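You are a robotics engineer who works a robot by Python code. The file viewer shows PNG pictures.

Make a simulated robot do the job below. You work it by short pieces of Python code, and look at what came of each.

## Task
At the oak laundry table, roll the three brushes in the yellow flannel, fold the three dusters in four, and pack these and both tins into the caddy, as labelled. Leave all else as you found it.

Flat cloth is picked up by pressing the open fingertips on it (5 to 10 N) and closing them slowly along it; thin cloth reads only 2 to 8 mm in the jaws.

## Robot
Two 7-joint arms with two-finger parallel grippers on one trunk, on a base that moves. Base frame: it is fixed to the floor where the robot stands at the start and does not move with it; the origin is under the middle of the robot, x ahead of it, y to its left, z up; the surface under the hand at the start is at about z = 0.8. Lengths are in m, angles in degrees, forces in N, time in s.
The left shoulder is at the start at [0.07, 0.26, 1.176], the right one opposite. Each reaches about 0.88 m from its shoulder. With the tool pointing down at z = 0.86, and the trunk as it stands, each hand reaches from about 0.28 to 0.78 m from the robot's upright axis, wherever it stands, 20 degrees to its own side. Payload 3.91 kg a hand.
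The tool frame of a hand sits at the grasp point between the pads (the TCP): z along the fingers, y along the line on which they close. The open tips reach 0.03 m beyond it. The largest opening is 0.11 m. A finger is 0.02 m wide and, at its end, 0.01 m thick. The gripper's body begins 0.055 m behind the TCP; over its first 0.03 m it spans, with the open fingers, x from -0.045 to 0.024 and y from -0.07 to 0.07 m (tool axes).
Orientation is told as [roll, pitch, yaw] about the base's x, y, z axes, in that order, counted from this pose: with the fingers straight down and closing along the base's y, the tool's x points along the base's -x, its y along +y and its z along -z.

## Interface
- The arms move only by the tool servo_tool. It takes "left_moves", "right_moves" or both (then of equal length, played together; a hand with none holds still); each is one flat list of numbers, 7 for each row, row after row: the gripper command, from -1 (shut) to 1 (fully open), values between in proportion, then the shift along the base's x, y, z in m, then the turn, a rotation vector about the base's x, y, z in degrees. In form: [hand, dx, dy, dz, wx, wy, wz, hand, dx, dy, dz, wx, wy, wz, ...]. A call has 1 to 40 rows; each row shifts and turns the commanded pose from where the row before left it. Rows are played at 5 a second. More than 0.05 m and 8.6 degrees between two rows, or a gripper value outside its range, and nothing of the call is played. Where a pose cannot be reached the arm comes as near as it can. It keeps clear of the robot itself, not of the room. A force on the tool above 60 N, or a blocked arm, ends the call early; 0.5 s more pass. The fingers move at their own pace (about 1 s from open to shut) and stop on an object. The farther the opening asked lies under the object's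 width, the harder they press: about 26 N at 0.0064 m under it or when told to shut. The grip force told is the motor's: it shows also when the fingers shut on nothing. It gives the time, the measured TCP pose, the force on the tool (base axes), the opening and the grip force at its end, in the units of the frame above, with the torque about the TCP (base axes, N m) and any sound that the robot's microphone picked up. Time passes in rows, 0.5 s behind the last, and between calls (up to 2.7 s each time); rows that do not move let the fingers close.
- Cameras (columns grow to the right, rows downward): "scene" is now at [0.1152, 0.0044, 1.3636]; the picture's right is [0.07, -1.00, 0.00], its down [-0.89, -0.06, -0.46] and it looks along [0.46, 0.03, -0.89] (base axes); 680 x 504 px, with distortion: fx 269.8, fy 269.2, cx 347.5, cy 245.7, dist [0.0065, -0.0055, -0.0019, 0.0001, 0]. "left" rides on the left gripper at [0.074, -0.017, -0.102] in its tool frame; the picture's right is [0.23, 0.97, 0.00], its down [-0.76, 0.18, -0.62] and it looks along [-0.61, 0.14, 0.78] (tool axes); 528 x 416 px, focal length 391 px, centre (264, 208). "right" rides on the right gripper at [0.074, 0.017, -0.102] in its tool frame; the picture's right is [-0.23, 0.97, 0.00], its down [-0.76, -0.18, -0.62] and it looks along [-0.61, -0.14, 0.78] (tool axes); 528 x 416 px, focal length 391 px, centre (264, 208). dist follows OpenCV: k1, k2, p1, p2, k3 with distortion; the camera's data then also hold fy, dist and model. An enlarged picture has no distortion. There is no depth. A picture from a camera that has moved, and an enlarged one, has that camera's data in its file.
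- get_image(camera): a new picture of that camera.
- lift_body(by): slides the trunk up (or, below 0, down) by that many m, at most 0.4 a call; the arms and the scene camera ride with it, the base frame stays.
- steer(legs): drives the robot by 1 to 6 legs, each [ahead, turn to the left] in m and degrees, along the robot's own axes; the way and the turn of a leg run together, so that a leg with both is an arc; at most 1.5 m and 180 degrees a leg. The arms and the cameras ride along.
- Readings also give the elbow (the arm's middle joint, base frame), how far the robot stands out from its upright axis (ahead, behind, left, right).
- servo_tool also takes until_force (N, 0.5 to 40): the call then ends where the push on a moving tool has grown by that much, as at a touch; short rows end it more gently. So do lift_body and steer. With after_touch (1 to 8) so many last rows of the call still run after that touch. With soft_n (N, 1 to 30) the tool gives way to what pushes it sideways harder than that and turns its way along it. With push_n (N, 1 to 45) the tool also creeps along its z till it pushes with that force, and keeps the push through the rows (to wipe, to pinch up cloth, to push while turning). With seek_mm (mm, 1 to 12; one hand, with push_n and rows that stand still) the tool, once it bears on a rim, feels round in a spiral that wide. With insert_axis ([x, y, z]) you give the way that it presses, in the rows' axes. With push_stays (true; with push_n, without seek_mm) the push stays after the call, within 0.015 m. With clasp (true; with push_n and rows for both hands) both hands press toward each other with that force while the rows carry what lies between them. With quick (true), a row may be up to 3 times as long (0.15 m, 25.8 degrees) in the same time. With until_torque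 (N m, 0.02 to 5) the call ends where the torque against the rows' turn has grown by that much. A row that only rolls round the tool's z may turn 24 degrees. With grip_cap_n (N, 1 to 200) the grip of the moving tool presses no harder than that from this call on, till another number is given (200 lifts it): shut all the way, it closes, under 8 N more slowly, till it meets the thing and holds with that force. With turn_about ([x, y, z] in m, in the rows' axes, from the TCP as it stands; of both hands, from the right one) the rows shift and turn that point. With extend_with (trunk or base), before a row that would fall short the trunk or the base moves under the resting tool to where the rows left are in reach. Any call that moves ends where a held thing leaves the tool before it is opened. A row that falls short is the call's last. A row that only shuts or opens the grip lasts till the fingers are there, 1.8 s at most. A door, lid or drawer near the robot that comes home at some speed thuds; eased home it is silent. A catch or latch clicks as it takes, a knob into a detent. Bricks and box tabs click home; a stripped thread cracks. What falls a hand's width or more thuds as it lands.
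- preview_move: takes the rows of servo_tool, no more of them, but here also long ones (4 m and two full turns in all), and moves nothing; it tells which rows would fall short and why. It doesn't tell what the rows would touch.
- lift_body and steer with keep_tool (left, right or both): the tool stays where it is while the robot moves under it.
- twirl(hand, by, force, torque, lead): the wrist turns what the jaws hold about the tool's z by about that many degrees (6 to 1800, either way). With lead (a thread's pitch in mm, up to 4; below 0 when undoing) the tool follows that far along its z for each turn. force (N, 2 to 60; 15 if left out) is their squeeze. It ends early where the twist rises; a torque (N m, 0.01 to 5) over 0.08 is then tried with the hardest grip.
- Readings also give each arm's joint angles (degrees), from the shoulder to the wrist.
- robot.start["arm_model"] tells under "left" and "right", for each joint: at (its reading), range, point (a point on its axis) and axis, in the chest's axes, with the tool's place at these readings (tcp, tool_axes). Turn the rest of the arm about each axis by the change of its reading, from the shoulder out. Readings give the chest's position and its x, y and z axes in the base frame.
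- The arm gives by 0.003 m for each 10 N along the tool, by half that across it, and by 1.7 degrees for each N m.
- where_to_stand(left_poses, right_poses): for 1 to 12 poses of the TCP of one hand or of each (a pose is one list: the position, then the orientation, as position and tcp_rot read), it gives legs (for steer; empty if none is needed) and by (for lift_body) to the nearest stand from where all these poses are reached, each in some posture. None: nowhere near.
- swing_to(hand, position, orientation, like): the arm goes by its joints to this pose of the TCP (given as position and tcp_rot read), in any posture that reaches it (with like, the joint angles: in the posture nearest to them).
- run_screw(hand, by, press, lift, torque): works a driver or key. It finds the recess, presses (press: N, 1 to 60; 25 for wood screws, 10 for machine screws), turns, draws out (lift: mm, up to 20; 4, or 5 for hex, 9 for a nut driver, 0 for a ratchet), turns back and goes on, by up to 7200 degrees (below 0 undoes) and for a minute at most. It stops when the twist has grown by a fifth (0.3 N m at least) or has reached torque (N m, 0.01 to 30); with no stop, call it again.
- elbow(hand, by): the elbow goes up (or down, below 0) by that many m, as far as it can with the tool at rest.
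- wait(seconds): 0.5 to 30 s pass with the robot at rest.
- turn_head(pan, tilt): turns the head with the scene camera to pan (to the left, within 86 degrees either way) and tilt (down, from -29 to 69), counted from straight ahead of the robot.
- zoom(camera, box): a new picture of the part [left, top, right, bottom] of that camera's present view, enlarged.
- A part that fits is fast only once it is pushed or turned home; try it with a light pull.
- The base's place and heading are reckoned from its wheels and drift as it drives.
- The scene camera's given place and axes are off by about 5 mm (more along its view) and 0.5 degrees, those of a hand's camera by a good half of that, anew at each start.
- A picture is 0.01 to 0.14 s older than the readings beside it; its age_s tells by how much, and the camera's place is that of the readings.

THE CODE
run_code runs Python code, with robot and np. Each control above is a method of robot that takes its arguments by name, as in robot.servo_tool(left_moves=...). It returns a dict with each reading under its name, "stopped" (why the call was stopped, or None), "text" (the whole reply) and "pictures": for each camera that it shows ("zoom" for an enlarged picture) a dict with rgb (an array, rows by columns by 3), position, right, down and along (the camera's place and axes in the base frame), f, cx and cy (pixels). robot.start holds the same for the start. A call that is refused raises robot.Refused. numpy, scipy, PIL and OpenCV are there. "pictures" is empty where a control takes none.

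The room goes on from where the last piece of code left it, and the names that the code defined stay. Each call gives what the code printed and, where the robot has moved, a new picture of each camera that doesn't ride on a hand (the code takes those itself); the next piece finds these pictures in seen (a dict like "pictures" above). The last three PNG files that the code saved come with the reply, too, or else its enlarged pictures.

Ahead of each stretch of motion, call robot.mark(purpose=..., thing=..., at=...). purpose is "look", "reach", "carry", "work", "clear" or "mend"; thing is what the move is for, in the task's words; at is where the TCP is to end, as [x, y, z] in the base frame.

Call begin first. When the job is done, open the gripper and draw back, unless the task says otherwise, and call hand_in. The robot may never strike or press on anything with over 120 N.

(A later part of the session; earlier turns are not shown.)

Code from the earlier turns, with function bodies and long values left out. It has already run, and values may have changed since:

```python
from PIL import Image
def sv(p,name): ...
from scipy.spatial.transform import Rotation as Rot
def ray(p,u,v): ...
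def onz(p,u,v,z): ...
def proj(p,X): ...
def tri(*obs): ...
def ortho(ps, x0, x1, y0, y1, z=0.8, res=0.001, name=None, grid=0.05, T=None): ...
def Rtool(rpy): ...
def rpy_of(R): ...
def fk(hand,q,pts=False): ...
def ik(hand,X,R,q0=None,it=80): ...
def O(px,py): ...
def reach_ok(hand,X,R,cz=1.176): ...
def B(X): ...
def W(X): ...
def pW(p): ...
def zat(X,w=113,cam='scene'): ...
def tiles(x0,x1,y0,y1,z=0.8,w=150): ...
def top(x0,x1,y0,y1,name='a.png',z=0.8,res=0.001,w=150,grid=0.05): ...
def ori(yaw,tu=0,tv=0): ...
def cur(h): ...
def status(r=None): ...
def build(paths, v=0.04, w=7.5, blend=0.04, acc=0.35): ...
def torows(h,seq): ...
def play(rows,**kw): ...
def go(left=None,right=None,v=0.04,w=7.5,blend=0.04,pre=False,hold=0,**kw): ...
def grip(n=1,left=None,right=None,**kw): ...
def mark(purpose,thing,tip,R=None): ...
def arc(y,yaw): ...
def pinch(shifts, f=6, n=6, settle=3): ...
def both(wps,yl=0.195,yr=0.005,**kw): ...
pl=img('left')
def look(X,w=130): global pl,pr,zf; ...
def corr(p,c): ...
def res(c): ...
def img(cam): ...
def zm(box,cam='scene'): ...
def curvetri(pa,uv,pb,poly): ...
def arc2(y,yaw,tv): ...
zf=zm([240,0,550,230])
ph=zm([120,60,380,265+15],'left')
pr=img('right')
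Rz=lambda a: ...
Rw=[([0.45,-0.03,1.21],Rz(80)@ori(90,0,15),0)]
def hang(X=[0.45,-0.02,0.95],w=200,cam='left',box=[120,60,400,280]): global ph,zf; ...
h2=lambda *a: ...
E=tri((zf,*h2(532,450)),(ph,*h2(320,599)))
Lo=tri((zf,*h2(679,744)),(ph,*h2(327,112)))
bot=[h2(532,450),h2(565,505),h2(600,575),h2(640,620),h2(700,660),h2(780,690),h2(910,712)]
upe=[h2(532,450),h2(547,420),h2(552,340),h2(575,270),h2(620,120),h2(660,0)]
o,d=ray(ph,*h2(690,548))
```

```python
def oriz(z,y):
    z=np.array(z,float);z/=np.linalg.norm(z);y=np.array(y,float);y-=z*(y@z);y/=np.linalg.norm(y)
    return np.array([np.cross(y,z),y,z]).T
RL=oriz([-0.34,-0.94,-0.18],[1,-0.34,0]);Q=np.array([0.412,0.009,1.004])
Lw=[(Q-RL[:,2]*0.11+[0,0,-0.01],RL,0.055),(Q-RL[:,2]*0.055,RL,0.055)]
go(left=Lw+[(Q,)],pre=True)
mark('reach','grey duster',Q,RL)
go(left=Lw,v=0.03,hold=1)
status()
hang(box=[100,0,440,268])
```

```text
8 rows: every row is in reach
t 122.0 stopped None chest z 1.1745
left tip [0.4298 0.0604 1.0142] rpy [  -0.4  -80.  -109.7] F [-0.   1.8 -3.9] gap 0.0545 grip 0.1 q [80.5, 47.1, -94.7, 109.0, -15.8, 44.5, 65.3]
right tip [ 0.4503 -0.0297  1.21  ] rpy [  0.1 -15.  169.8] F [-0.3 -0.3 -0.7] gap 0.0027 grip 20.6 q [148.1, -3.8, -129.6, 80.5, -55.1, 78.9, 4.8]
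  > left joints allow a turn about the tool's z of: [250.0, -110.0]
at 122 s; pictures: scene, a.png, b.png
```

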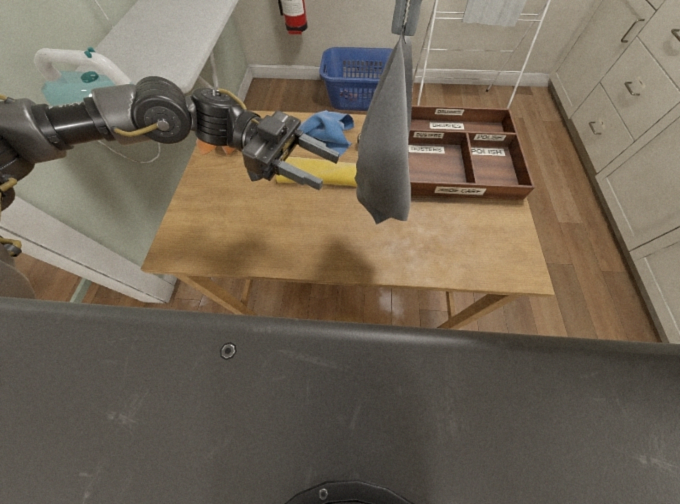

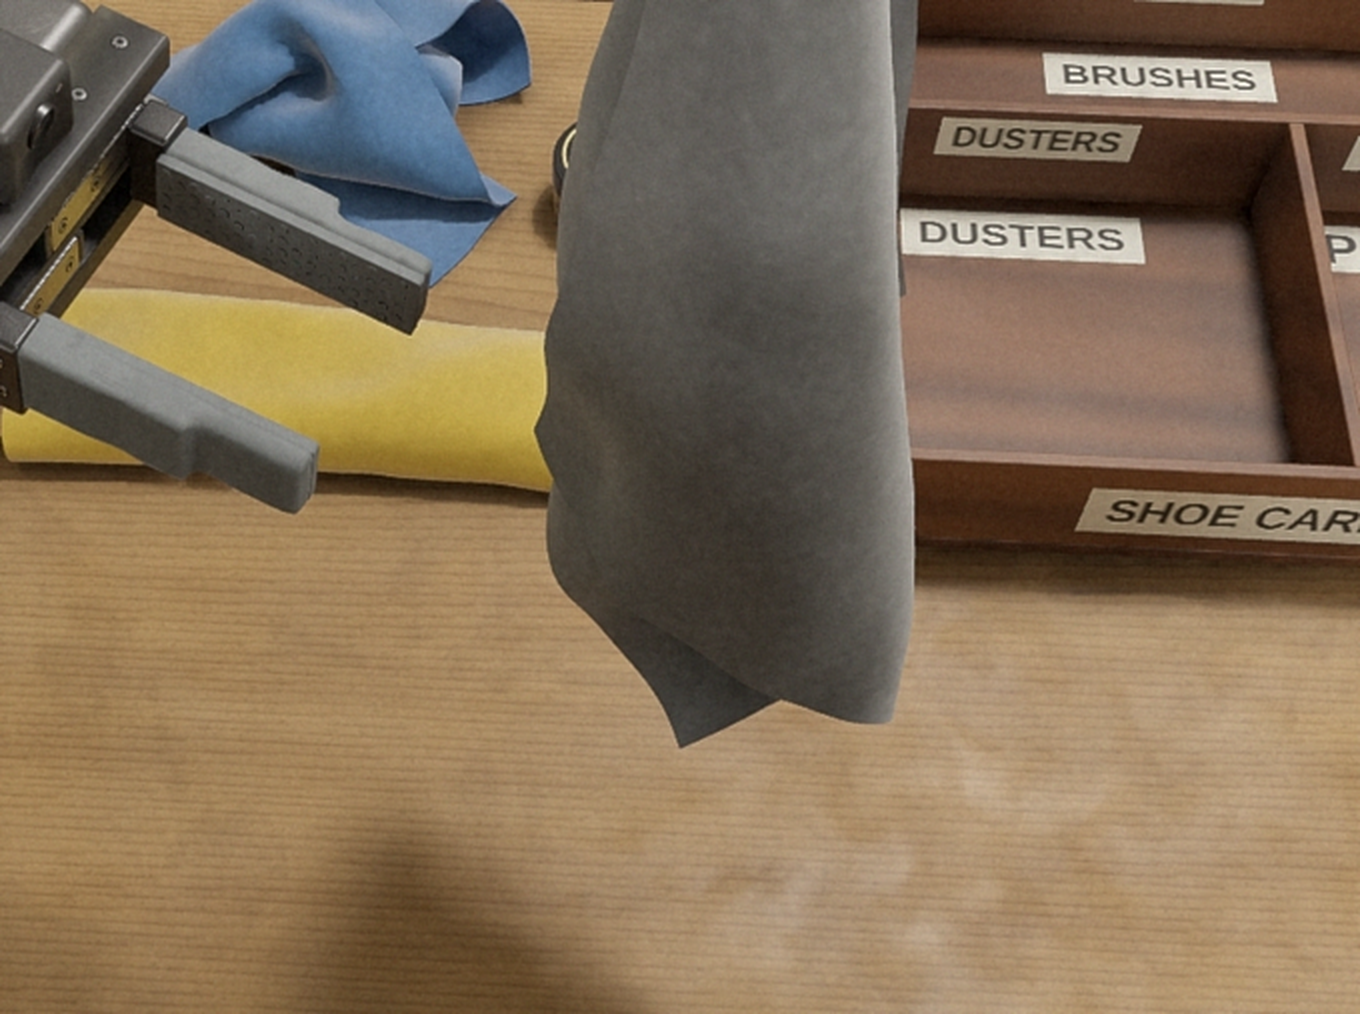

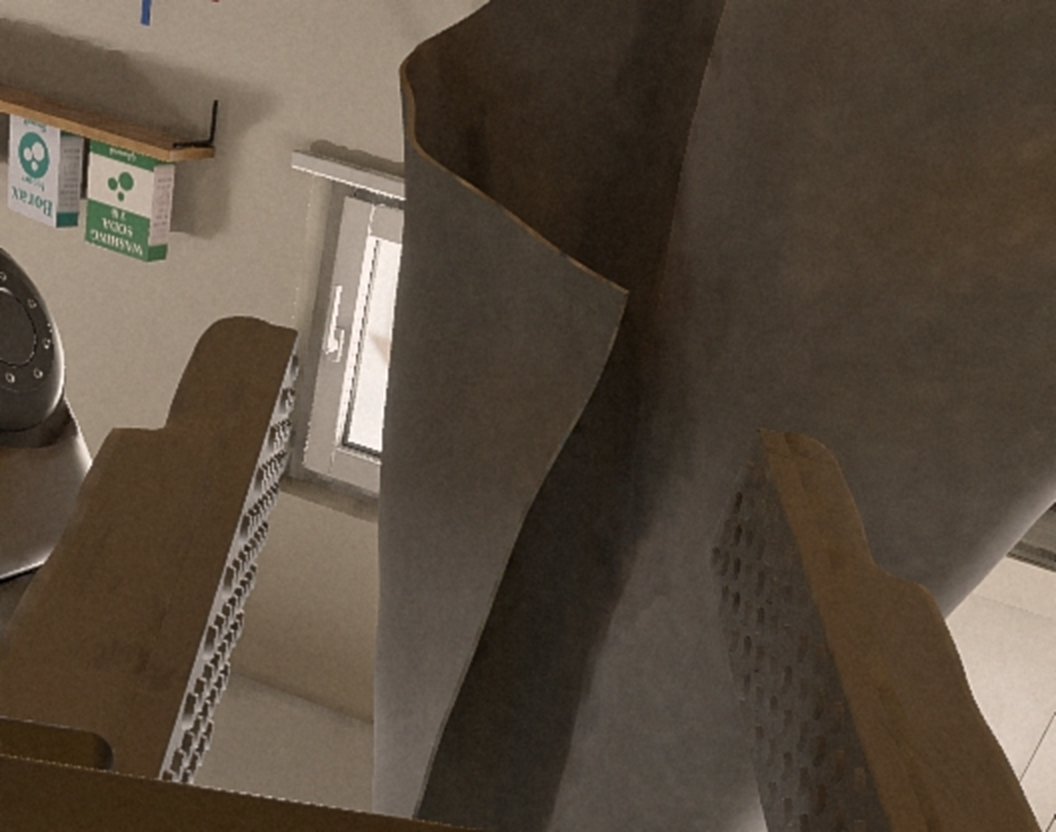

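```python
E=tri((zf,*h2(535,430)),(ph,*h2(628,292)));print('E',E)
Q=E[0]+np.array([-0.0196,-0.0117,0.0075]);print(Q)
go(left=[(Q,RL,0.055)],v=0.02,hold=1)
status()
hang(box=[100,0,440,268])
```

```text
E (array([0.4328, 0.0199, 0.9978]), [0.0008, 0.0008])
[0.4132 0.0082 1.0053]
t 123.5 stopped None chest z 1.1745
left tip [0.4139 0.0076 1.0056] rpy [   0.2  -80.  -109.8] F [ 0.   1.9 -3.8] gap 0.0545 grip 0.2 q [77.9, 41.4, -93.5, 111.6, -14.8, 35.6, 66.4]
right tip [ 0.4502 -0.03    1.21  ] rpy [  0.1 -15.  169.8] F [-0.2 -0.3 -0.5] gap 0.0027 grip 20.7 q [148.1, -3.8, -129.6, 80.5, -55.1, 78.9, 4.8]
  > left joints allow a turn about the tool's z of: [250.0, -110.0]
at 126 s; pictures: scene, a.png, b.png
```

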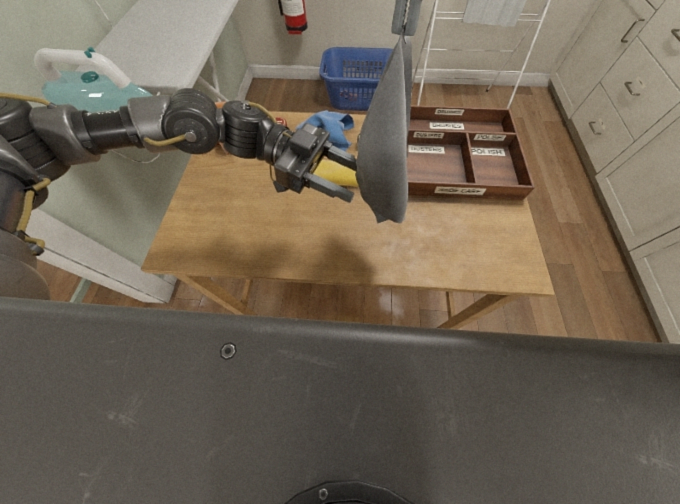

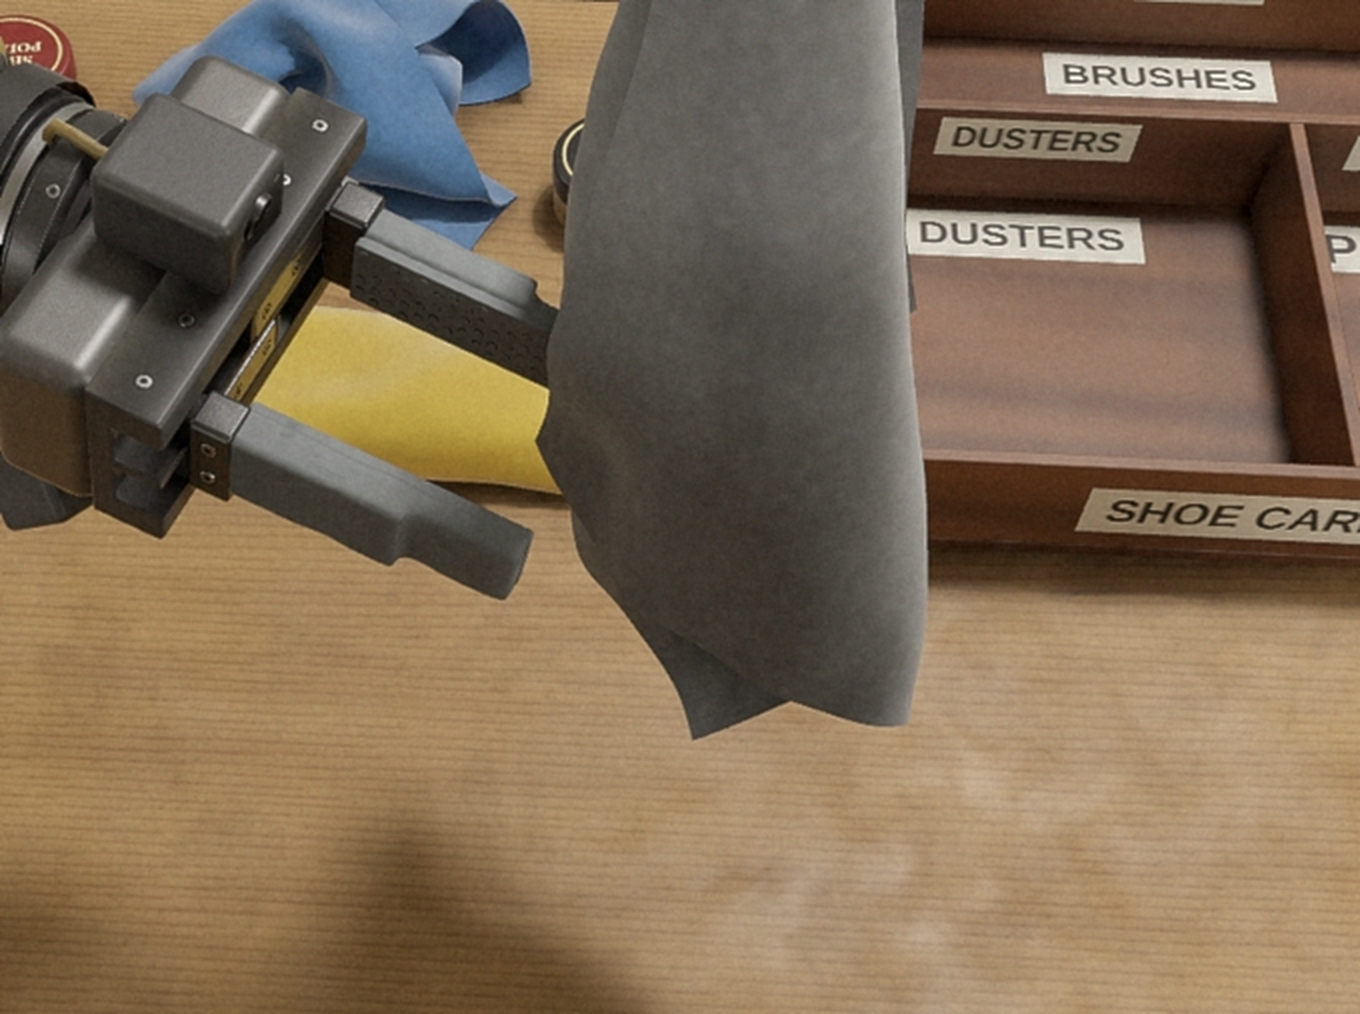

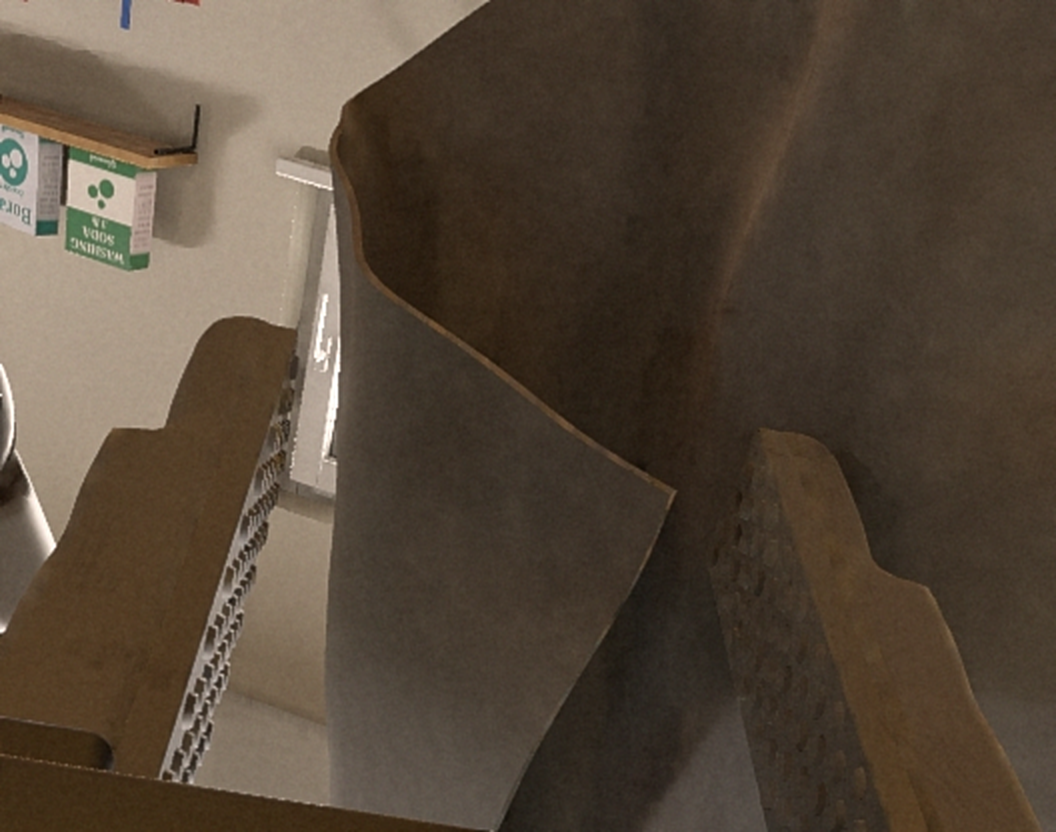

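```python
RL2=oriz([-0.47,-0.88,-0.18],[1,-0.5,0]);Q2=Q+np.array([-0.001,-0.004,0])
go(left=[(Q2,RL2,0.04)],w=5)
grip(2,left=0.0);grip(1,left=0.0)
status()
hang(box=[100,0,440,268])
```

```text
t 130.3 stopped None chest z 1.1745
left tip [0.4122 0.0044 1.0052] rpy [  -1.3  -79.8 -116.8] F [ 0.3  1.8 -3.8] gap 0.0019 grip 25.8 q [80.1, 37.0, -94.8, 105.2, -18.2, 45.7, 63.6]
right tip [ 0.4501 -0.0299  1.21  ] rpy [  0.1 -15.  169.8] F [-0.3 -0.2 -0.5] gap 0.0027 grip 20.9 q [148.1, -3.7, -129.6, 80.5, -55.1, 78.9, 4.8]
  > left joints allow a turn about the tool's z of: [250.0, -120.0]
at 132 s; pictures: scene, a.png, b.png
```

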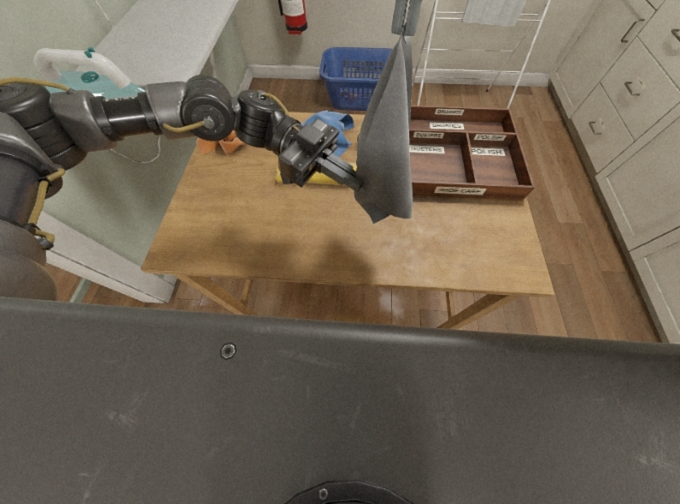

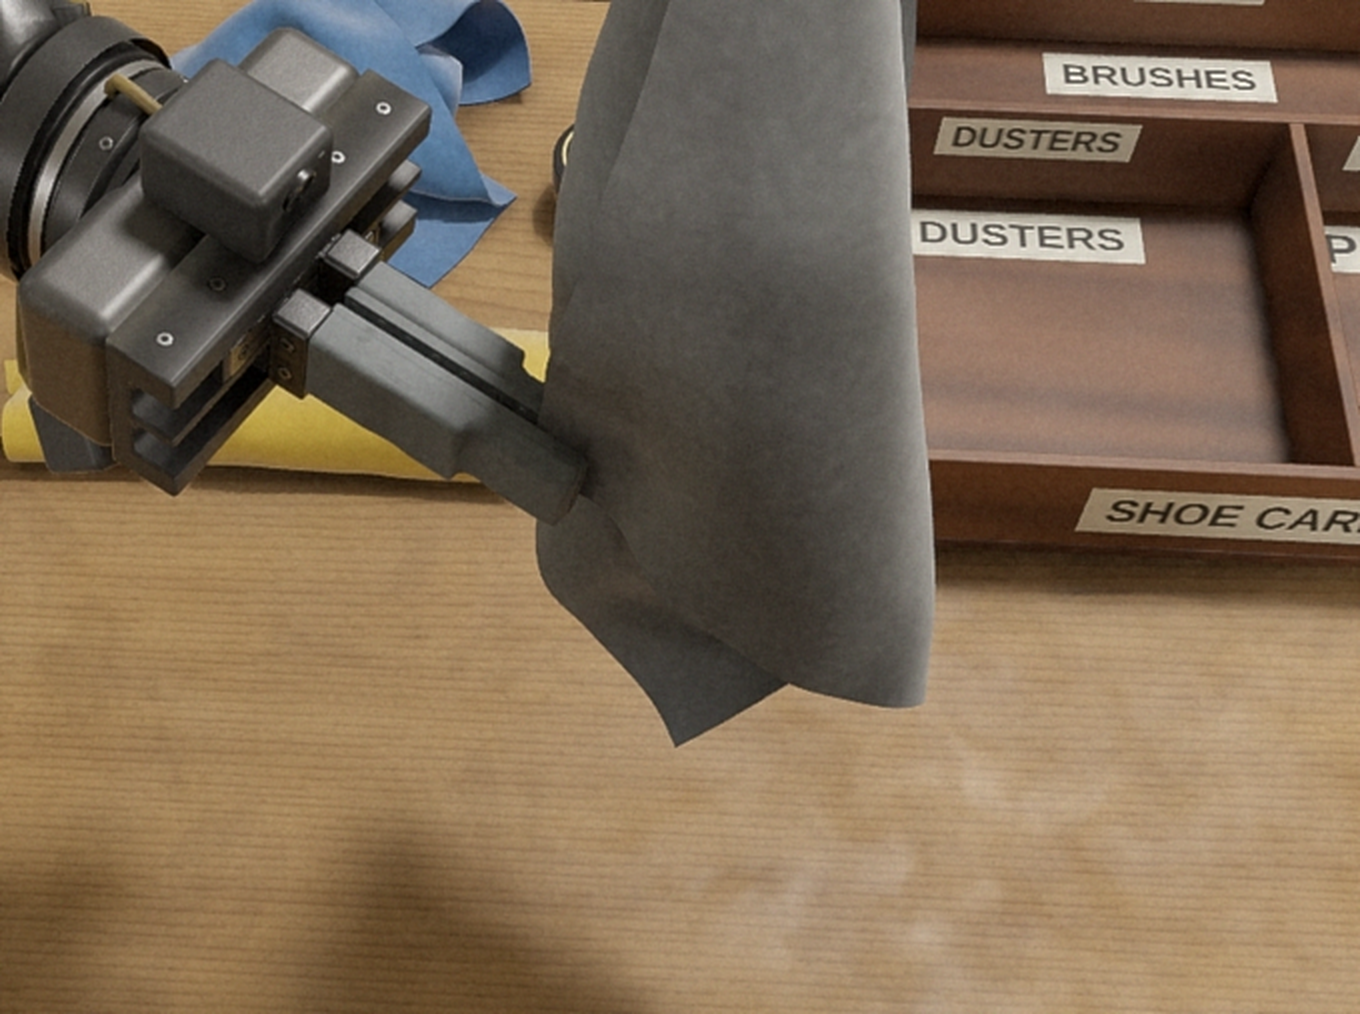

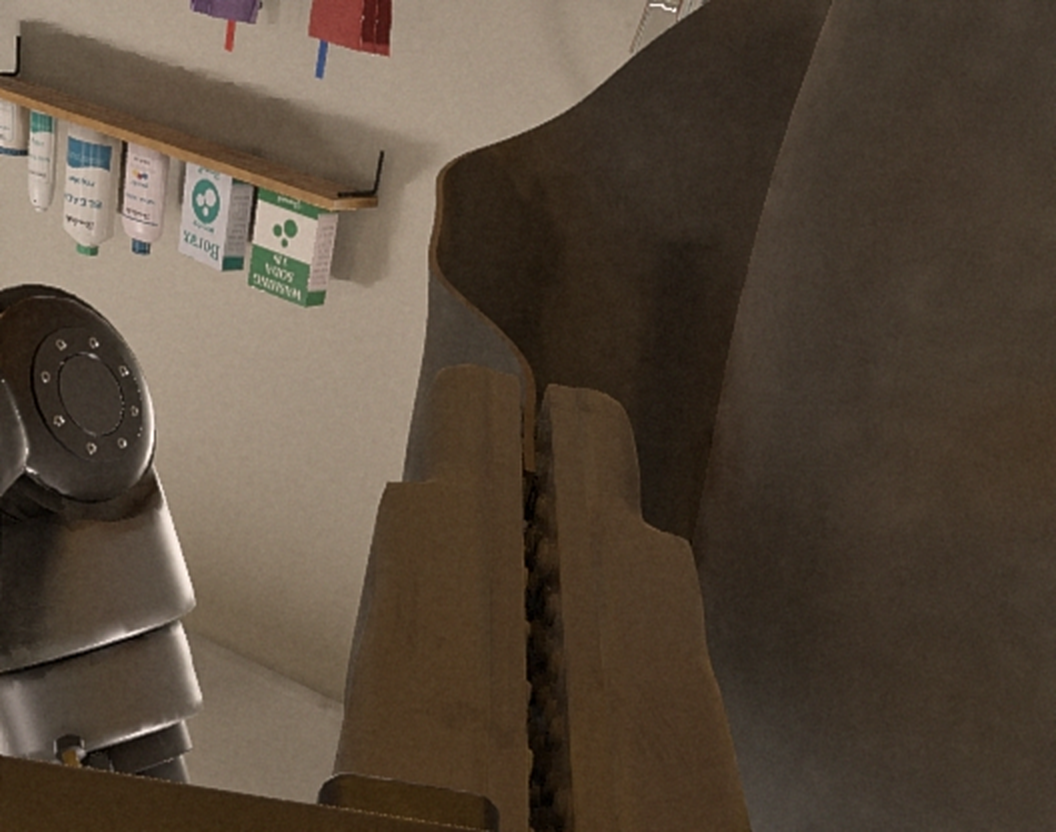

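```python
Lw=[([0.405,0.09,1.04],oriz([-0.2,-0.75,-0.65],[1,-0.25,0]),0),([0.39,0.135,1.075],ori(-90,0,-5))]
Rw=[([0.425,-0.05,1.16],Rz(40)@ori(90,0,20),0),([0.39,-0.07,1.075],ori(90,0,25))]
go(left=Lw,right=Rw,pre=True)
mark('work','grey duster',[0.39,0.135,1.075])
go(left=Lw,right=Rw,v=0.025,w=7,blend=0.05,hold=2)
status()
def sheet(X=[0.40,0.03,0.96],w=330):
    global zf,pl,pr
    zf=zat(X,w);Image.fromarray(zf['rgb']).resize((1360,1014),Image.LANCZOS).save('a.png')
    pl=img('left');pr=img('right');Image.fromarray(np.hstack([pl['rgb'],pr['rgb']])).save('b.png')
sheet()
```

```text
13 rows: every row is in reach
t 135.1 stopped None chest z 1.1747
left tip [0.3899 0.1351 1.0749] rpy [  0.1  -5.  -90. ] F [ 0.   0.2 -0.5] gap 0.0019 grip 25.8 q [130.1, 26.5, -100.0, 128.2, -67.7, 31.7, 106.3]
right tip [ 0.3898 -0.0704  1.0749] rpy [  0.1 -25.1  90.3] F [ 0.2  0.3 -0.1] gap 0.0027 grip 20.5 q [122.5, 32.6, -95.7, 130.5, -54.0, 22.1, 110.5]
  > left joints allow a turn about the tool's z of: [280.0, -60.0]
  > right joints allow a turn about the tool's z of: [60.0, -280.0]
at 137 s; pictures: scene, a.png, b.png
```

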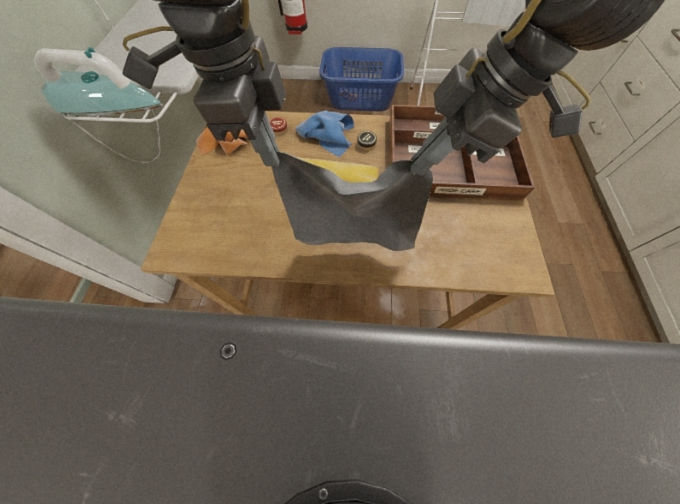

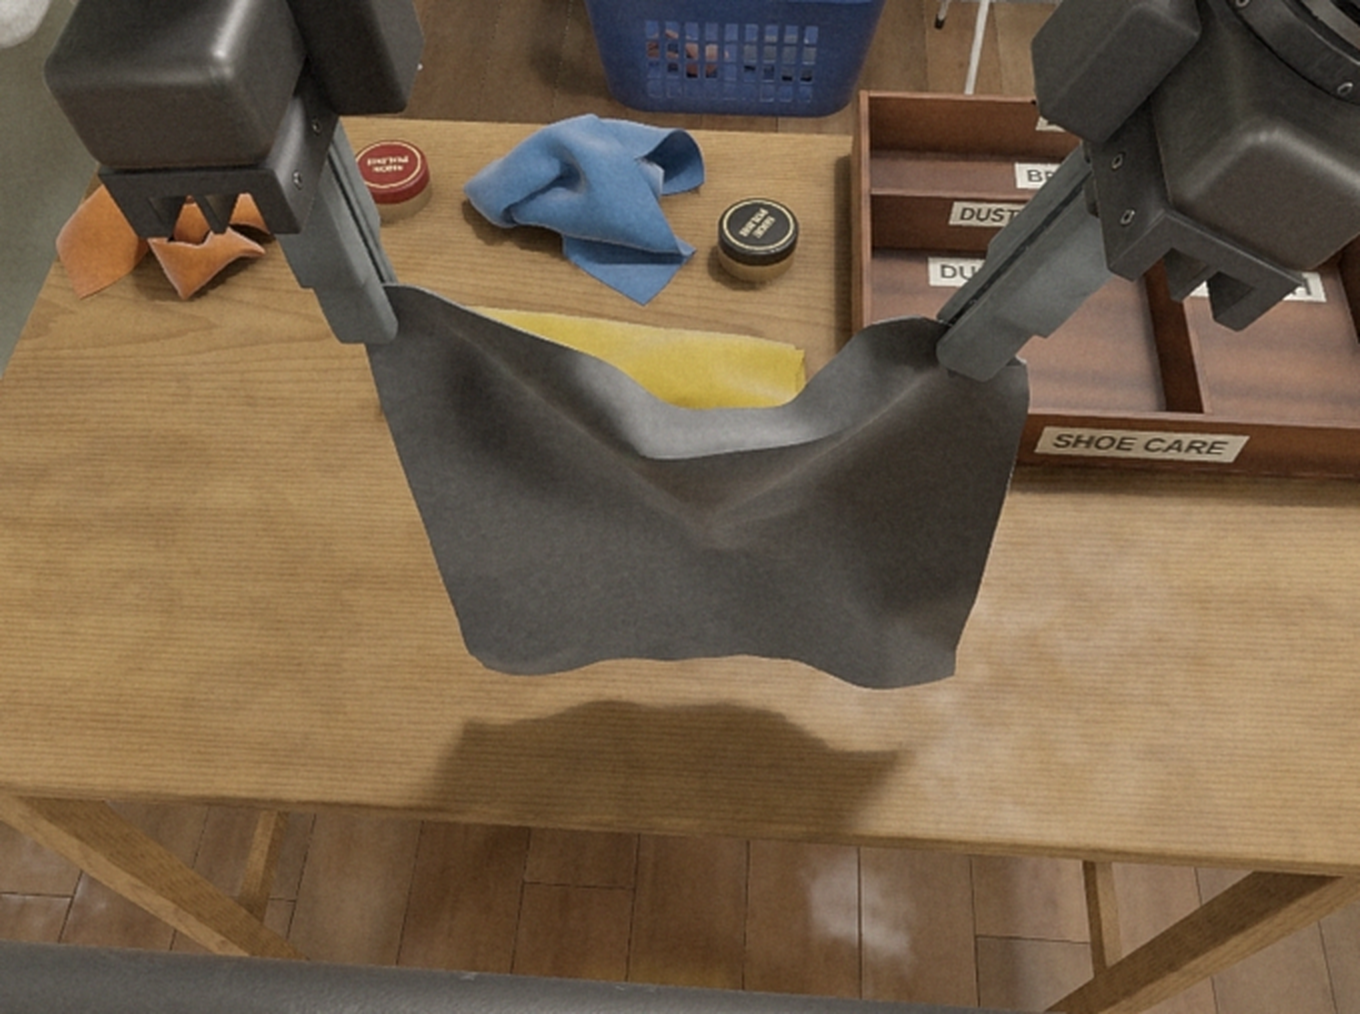

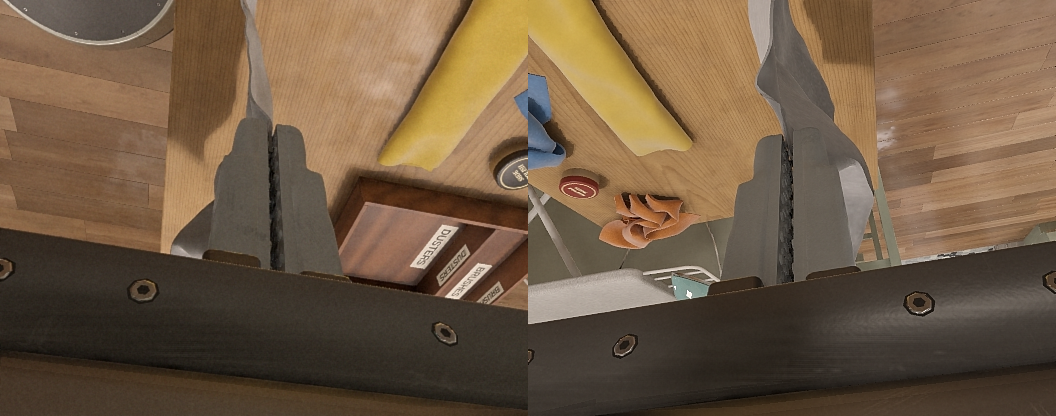

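```python
def onu(p,u,v,x):
    o,d=ray(p,u,v);return o+d*(x-o[0])/d[0]
for uv in[(468,650),(955,675),(700,657),(385,285),(1028,365),(700,408)]:print(uv,onu(zf,*h2(*uv),0.395))
yl,yr=0.143,-0.079
def two(wps,yl,yr,tvl=-5,tvr=25,**kw):
    Lw=[];Rw=[]
    for wp in wps:
        u,z,t=wp[:3];rest=tuple(wp[3:])
        Lw.append(([u,yl,z],ori(-90,t,tvl))+rest);Rw.append(([u,yr,z],ori(90,t,tvr))+rest)
    return go(left=Lw,right=Rw,**kw)
two([(0.385,1.04,0),(0.47,0.955,0),(0.555,0.895,0),(0.53,0.90,8),(0.47,0.865,20),(0.43,0.815,30)],yl,yr,pre=True)
```

```text
(468, 650) [0.395  0.1475 0.8204]
(955, 675) [ 0.395  -0.1191  0.8248]
(700, 657) [0.395  0.019  0.8282]
(385, 285) [0.395  0.1294 1.0844]
(1028, 365) [ 0.395  -0.0948  1.0609]
(700, 408) [0.395  0.0209 1.0296]
12 rows: every row is in reach
at 137 s; pictures: scene
```

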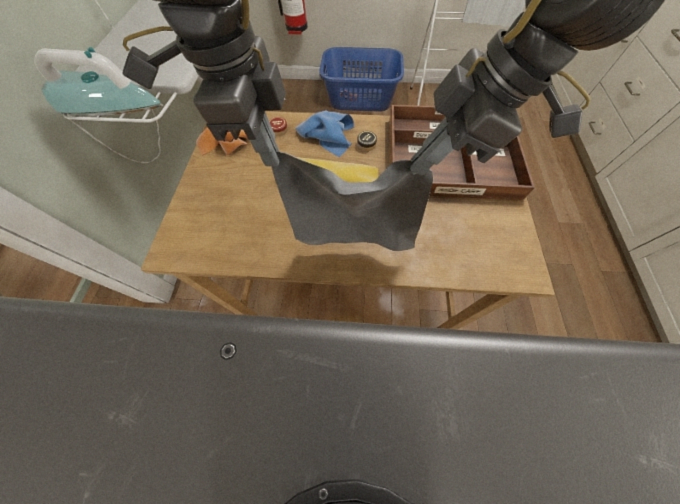

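```python
yl,yr=0.146,-0.082
mark('work','grey duster',[0.565,yl,0.91])
two([(0.392,1.064,0),(0.425,1.028,-3),(0.50,0.962,-6),(0.565,0.912,-6)],yl,yr,v=0.018,blend=0.03,hold=1)
status()
sheet([0.48,0.03,0.84],200)
```

```text
t 140.8 stopped None chest z 1.1753
left tip [0.5653 0.1462 0.9115] rpy [ -6.2  -5.  -89.8] F [-0.   0.4 -0.5] gap 0.0019 grip 26.3 q [108.1, 15.0, -119.7, 83.6, -64.6, 27.6, 68.7]
right tip [ 0.5653 -0.0814  0.9118] rpy [  5.9 -24.5  88.7] F [ 0.3  0.1 -0.1] gap 0.0027 grip 20.8 q [102.5, 22.2, -112.6, 87.6, -50.5, 26.4, 72.8]
  > left joints allow a turn about the tool's z of: [250.0, -110.0]
  > right joints allow a turn about the tool's z of: [110.0, -260.0]
at 141 s; pictures: scene, a.png, b.png
```

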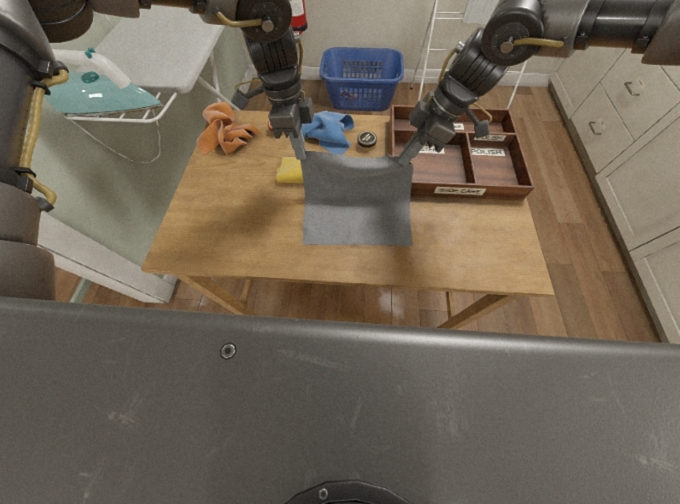

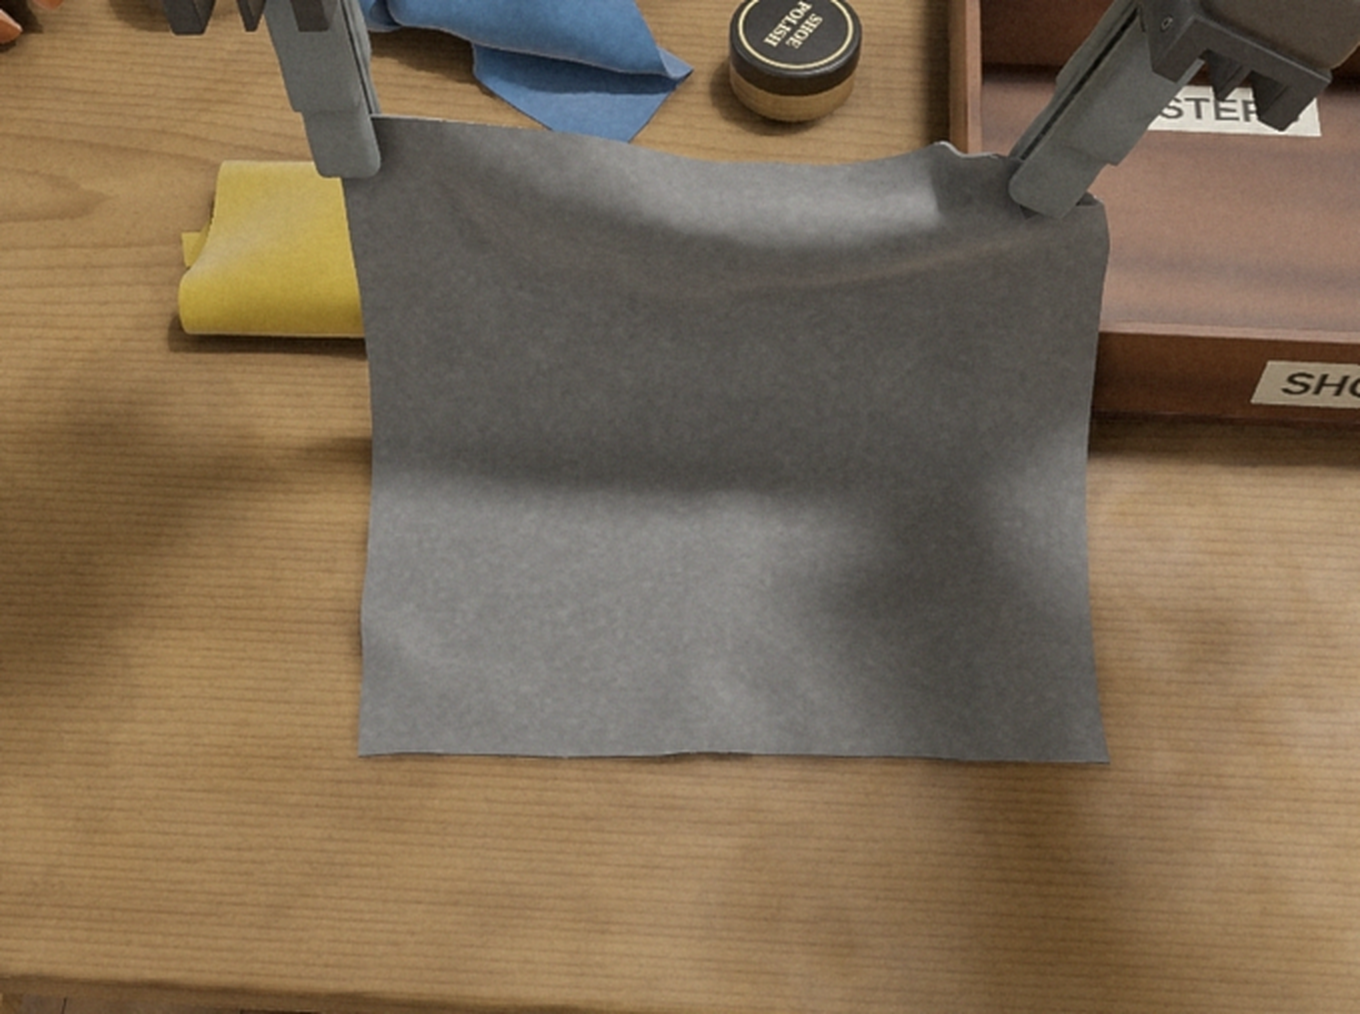

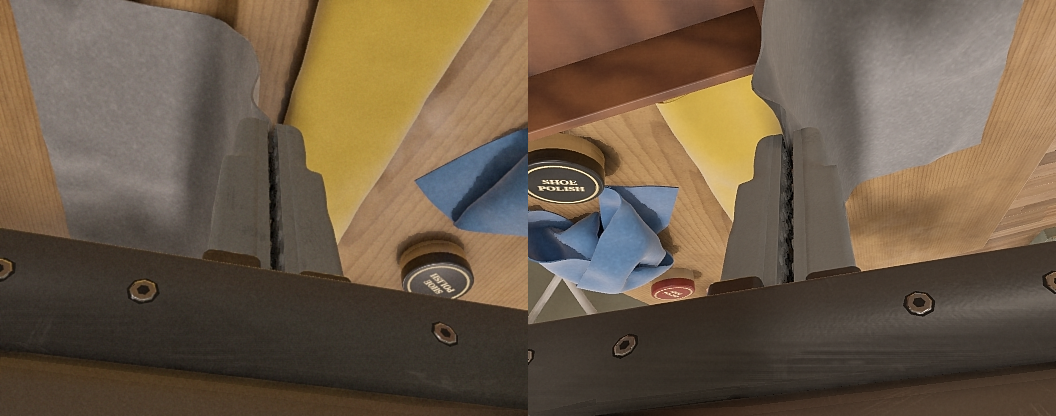

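```python
NL=onz(zf,*h2(358,757),0.802);NR=onz(zf,*h2(1109,764),0.802);print(NL,NR,np.linalg.norm(NL-NR))
print(onz(zf,*h2(372,480),0.803),onz(zf,*h2(1086,510),0.803))
for uv in[(343,180),(372,115),(1106,205),(1108,250),(945,143)]:print(uv,onu(zf,*h2(*uv),0.566))
```

```text
[0.3948 0.1366 0.802 ] [ 0.4093 -0.1209  0.802 ] 0.2578658917958351
[0.5104 0.1484 0.803 ] [ 0.5141 -0.1165  0.803 ]
(343, 180) [0.566  0.1521 0.8982]
(372, 115) [0.566  0.1377 0.9277]
(1106, 205) [ 0.566  -0.1054  0.9031]
(1108, 250) [ 0.566  -0.1103  0.8823]
(945, 143) [ 0.566  -0.0489  0.9269]
at 141 s; pictures: none, as the robot has not moved
```

```python
def foldback(L1,R1,lean=22,tvl=-5,tvr=22,zend=0.812):
    out=[]
    for h,T,yaw,tv in(('left',L1,-90,tvl),('right',R1,90,tvr)):
        X,_=cur(h);w=[]
        for f,z,l in((0.3,0.908,0.1),(0.66,0.878,0.5),(0.92,0.838,0.85),(1,zend,1)):
            P=X+(np.array([T[0],T[1],0])-X)*f;P[2]=z
            w.append((P,ori(yaw,lean*l,tv),0))
        out.append(w)
    return out
Lw,Rw=foldback([0.411,0.132],[0.430,-0.097])
go(left=Lw,right=Rw,pre=True)
```

```text
7 rows: every row is in reach
at 141 s; pictures: scene
```

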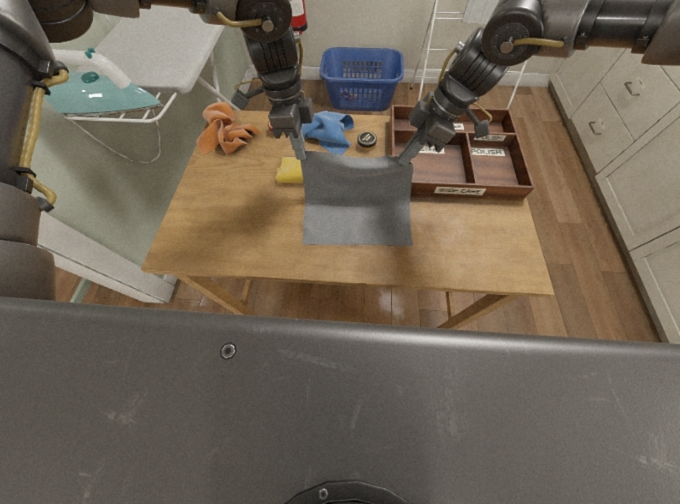

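```python
mark('work','grey duster',[0.411,0.132,0.812],ori(-90,22,-5))
go(left=Lw,right=Rw,v=0.018,blend=0.03,hold=1)
status()
sheet([0.46,0.01,0.81],200)
```

```text
t 143.9 stopped None chest z 1.1754
left tip [0.4101 0.1313 0.8124] rpy [ 22.   -4.9 -90.7] F [-0.2  0.2  0. ] gap 0.0019 grip 25.8 q [98.0, 10.0, -125.3, 136.0, -67.4, -39.1, 122.5]
right tip [ 0.4294 -0.0968  0.8124] rpy [-23.1 -21.7  94.3] F [0.8 0.4 0.8] gap 0.0027 grip 21.3 q [89.0, 29.0, -117.5, 132.7, -45.3, -43.2, 87.9]
  > left joints allow a turn about the tool's z of: [290.0, -50.0]
  > right joints allow a turn about the tool's z of: [80.0, -260.0]
at 144 s; pictures: scene, a.png, b.png
```

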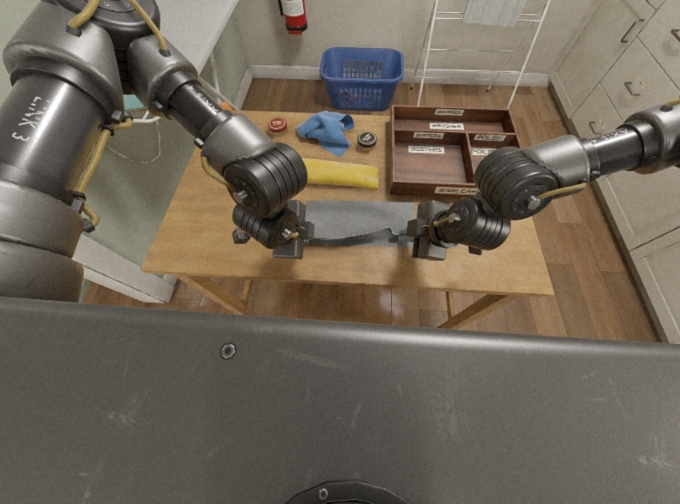

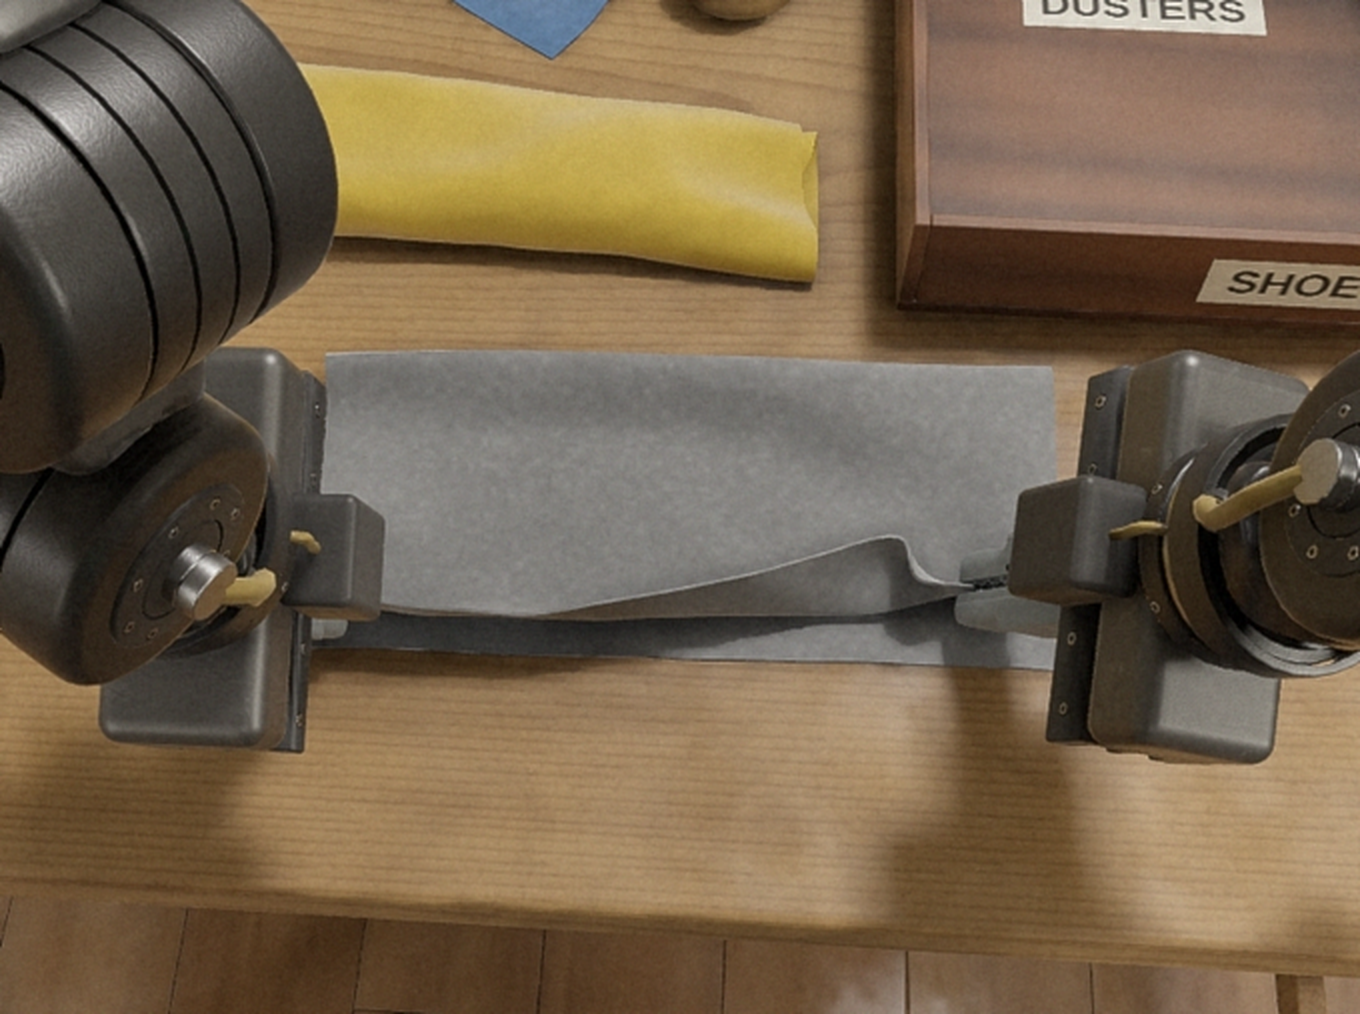

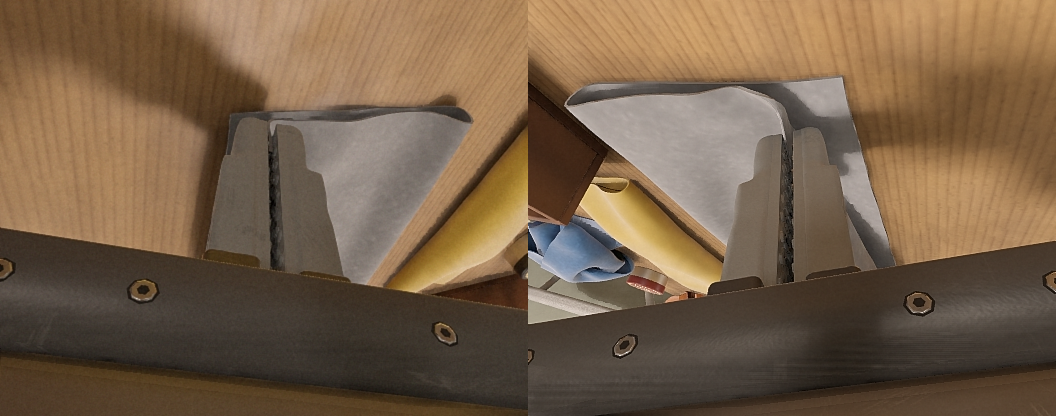

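```python
mark('clear','grey duster',[0.385,0.131,0.808])
go(left=[([0.403,0.131,0.811],ori(-90,14,-3),0.018)],right=[([0.422,-0.097,0.812],ori(90,14,14),0.018)],v=0.004,w=4,hold=1)
Lw=[([0.39,0.131,0.808],ori(-90,4,0),0.018,0.008),([0.368,0.131,0.807],ori(-90,0,0),None,0.01),([0.37,0.15,0.86],None,0.025),([0.50,0.22,0.92],ori(-90,5),0.034),([0.62,0.22,0.93],ori(-85,10),0.034)]
Rw=[([0.408,-0.099,0.8085],ori(90,4,4),0.018,0.008),([0.385,-0.102,0.807],ori(90,0,0),None,0.01),([0.385,-0.095,0.86],ori(105),0.035),([0.44,-0.02,0.88],ori(160),0.07),([0.465,0.009,0.86],ori(183),0.08)]
go(left=Lw,right=Rw,v=0.035,blend=0.02,pre=True)
go(left=Lw,right=Rw,v=0.035,blend=0.02)
status()
sheet([0.46,0.01,0.81],170)
```

```text
18 rows: every row is in reach
t 149.8 stopped None chest z 1.175
left tip [0.6205 0.2208 0.9298] rpy [  9.9  -0.5 -85.1] F [0.3 0.  0.2] gap 0.0321 grip 0.0 q [111.3, 22.2, -121.4, 88.2, -63.7, 11.3, 70.3]
right tip [0.4647 0.0098 0.8606] rpy [   0.1    0.3 -176.9] F [-0.1  0.1  0.1] gap 0.0787 grip 0.0 q [108.3, -5.8, -121.0, 98.1, -55.2, 13.4, 10.2]
  > left joints allow a turn about the tool's z of: [250.0, -110.0]
  > right joints allow a turn about the tool's z of: [170.0, -190.0]
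at 150 s; pictures: scene, a.png, b.png
```

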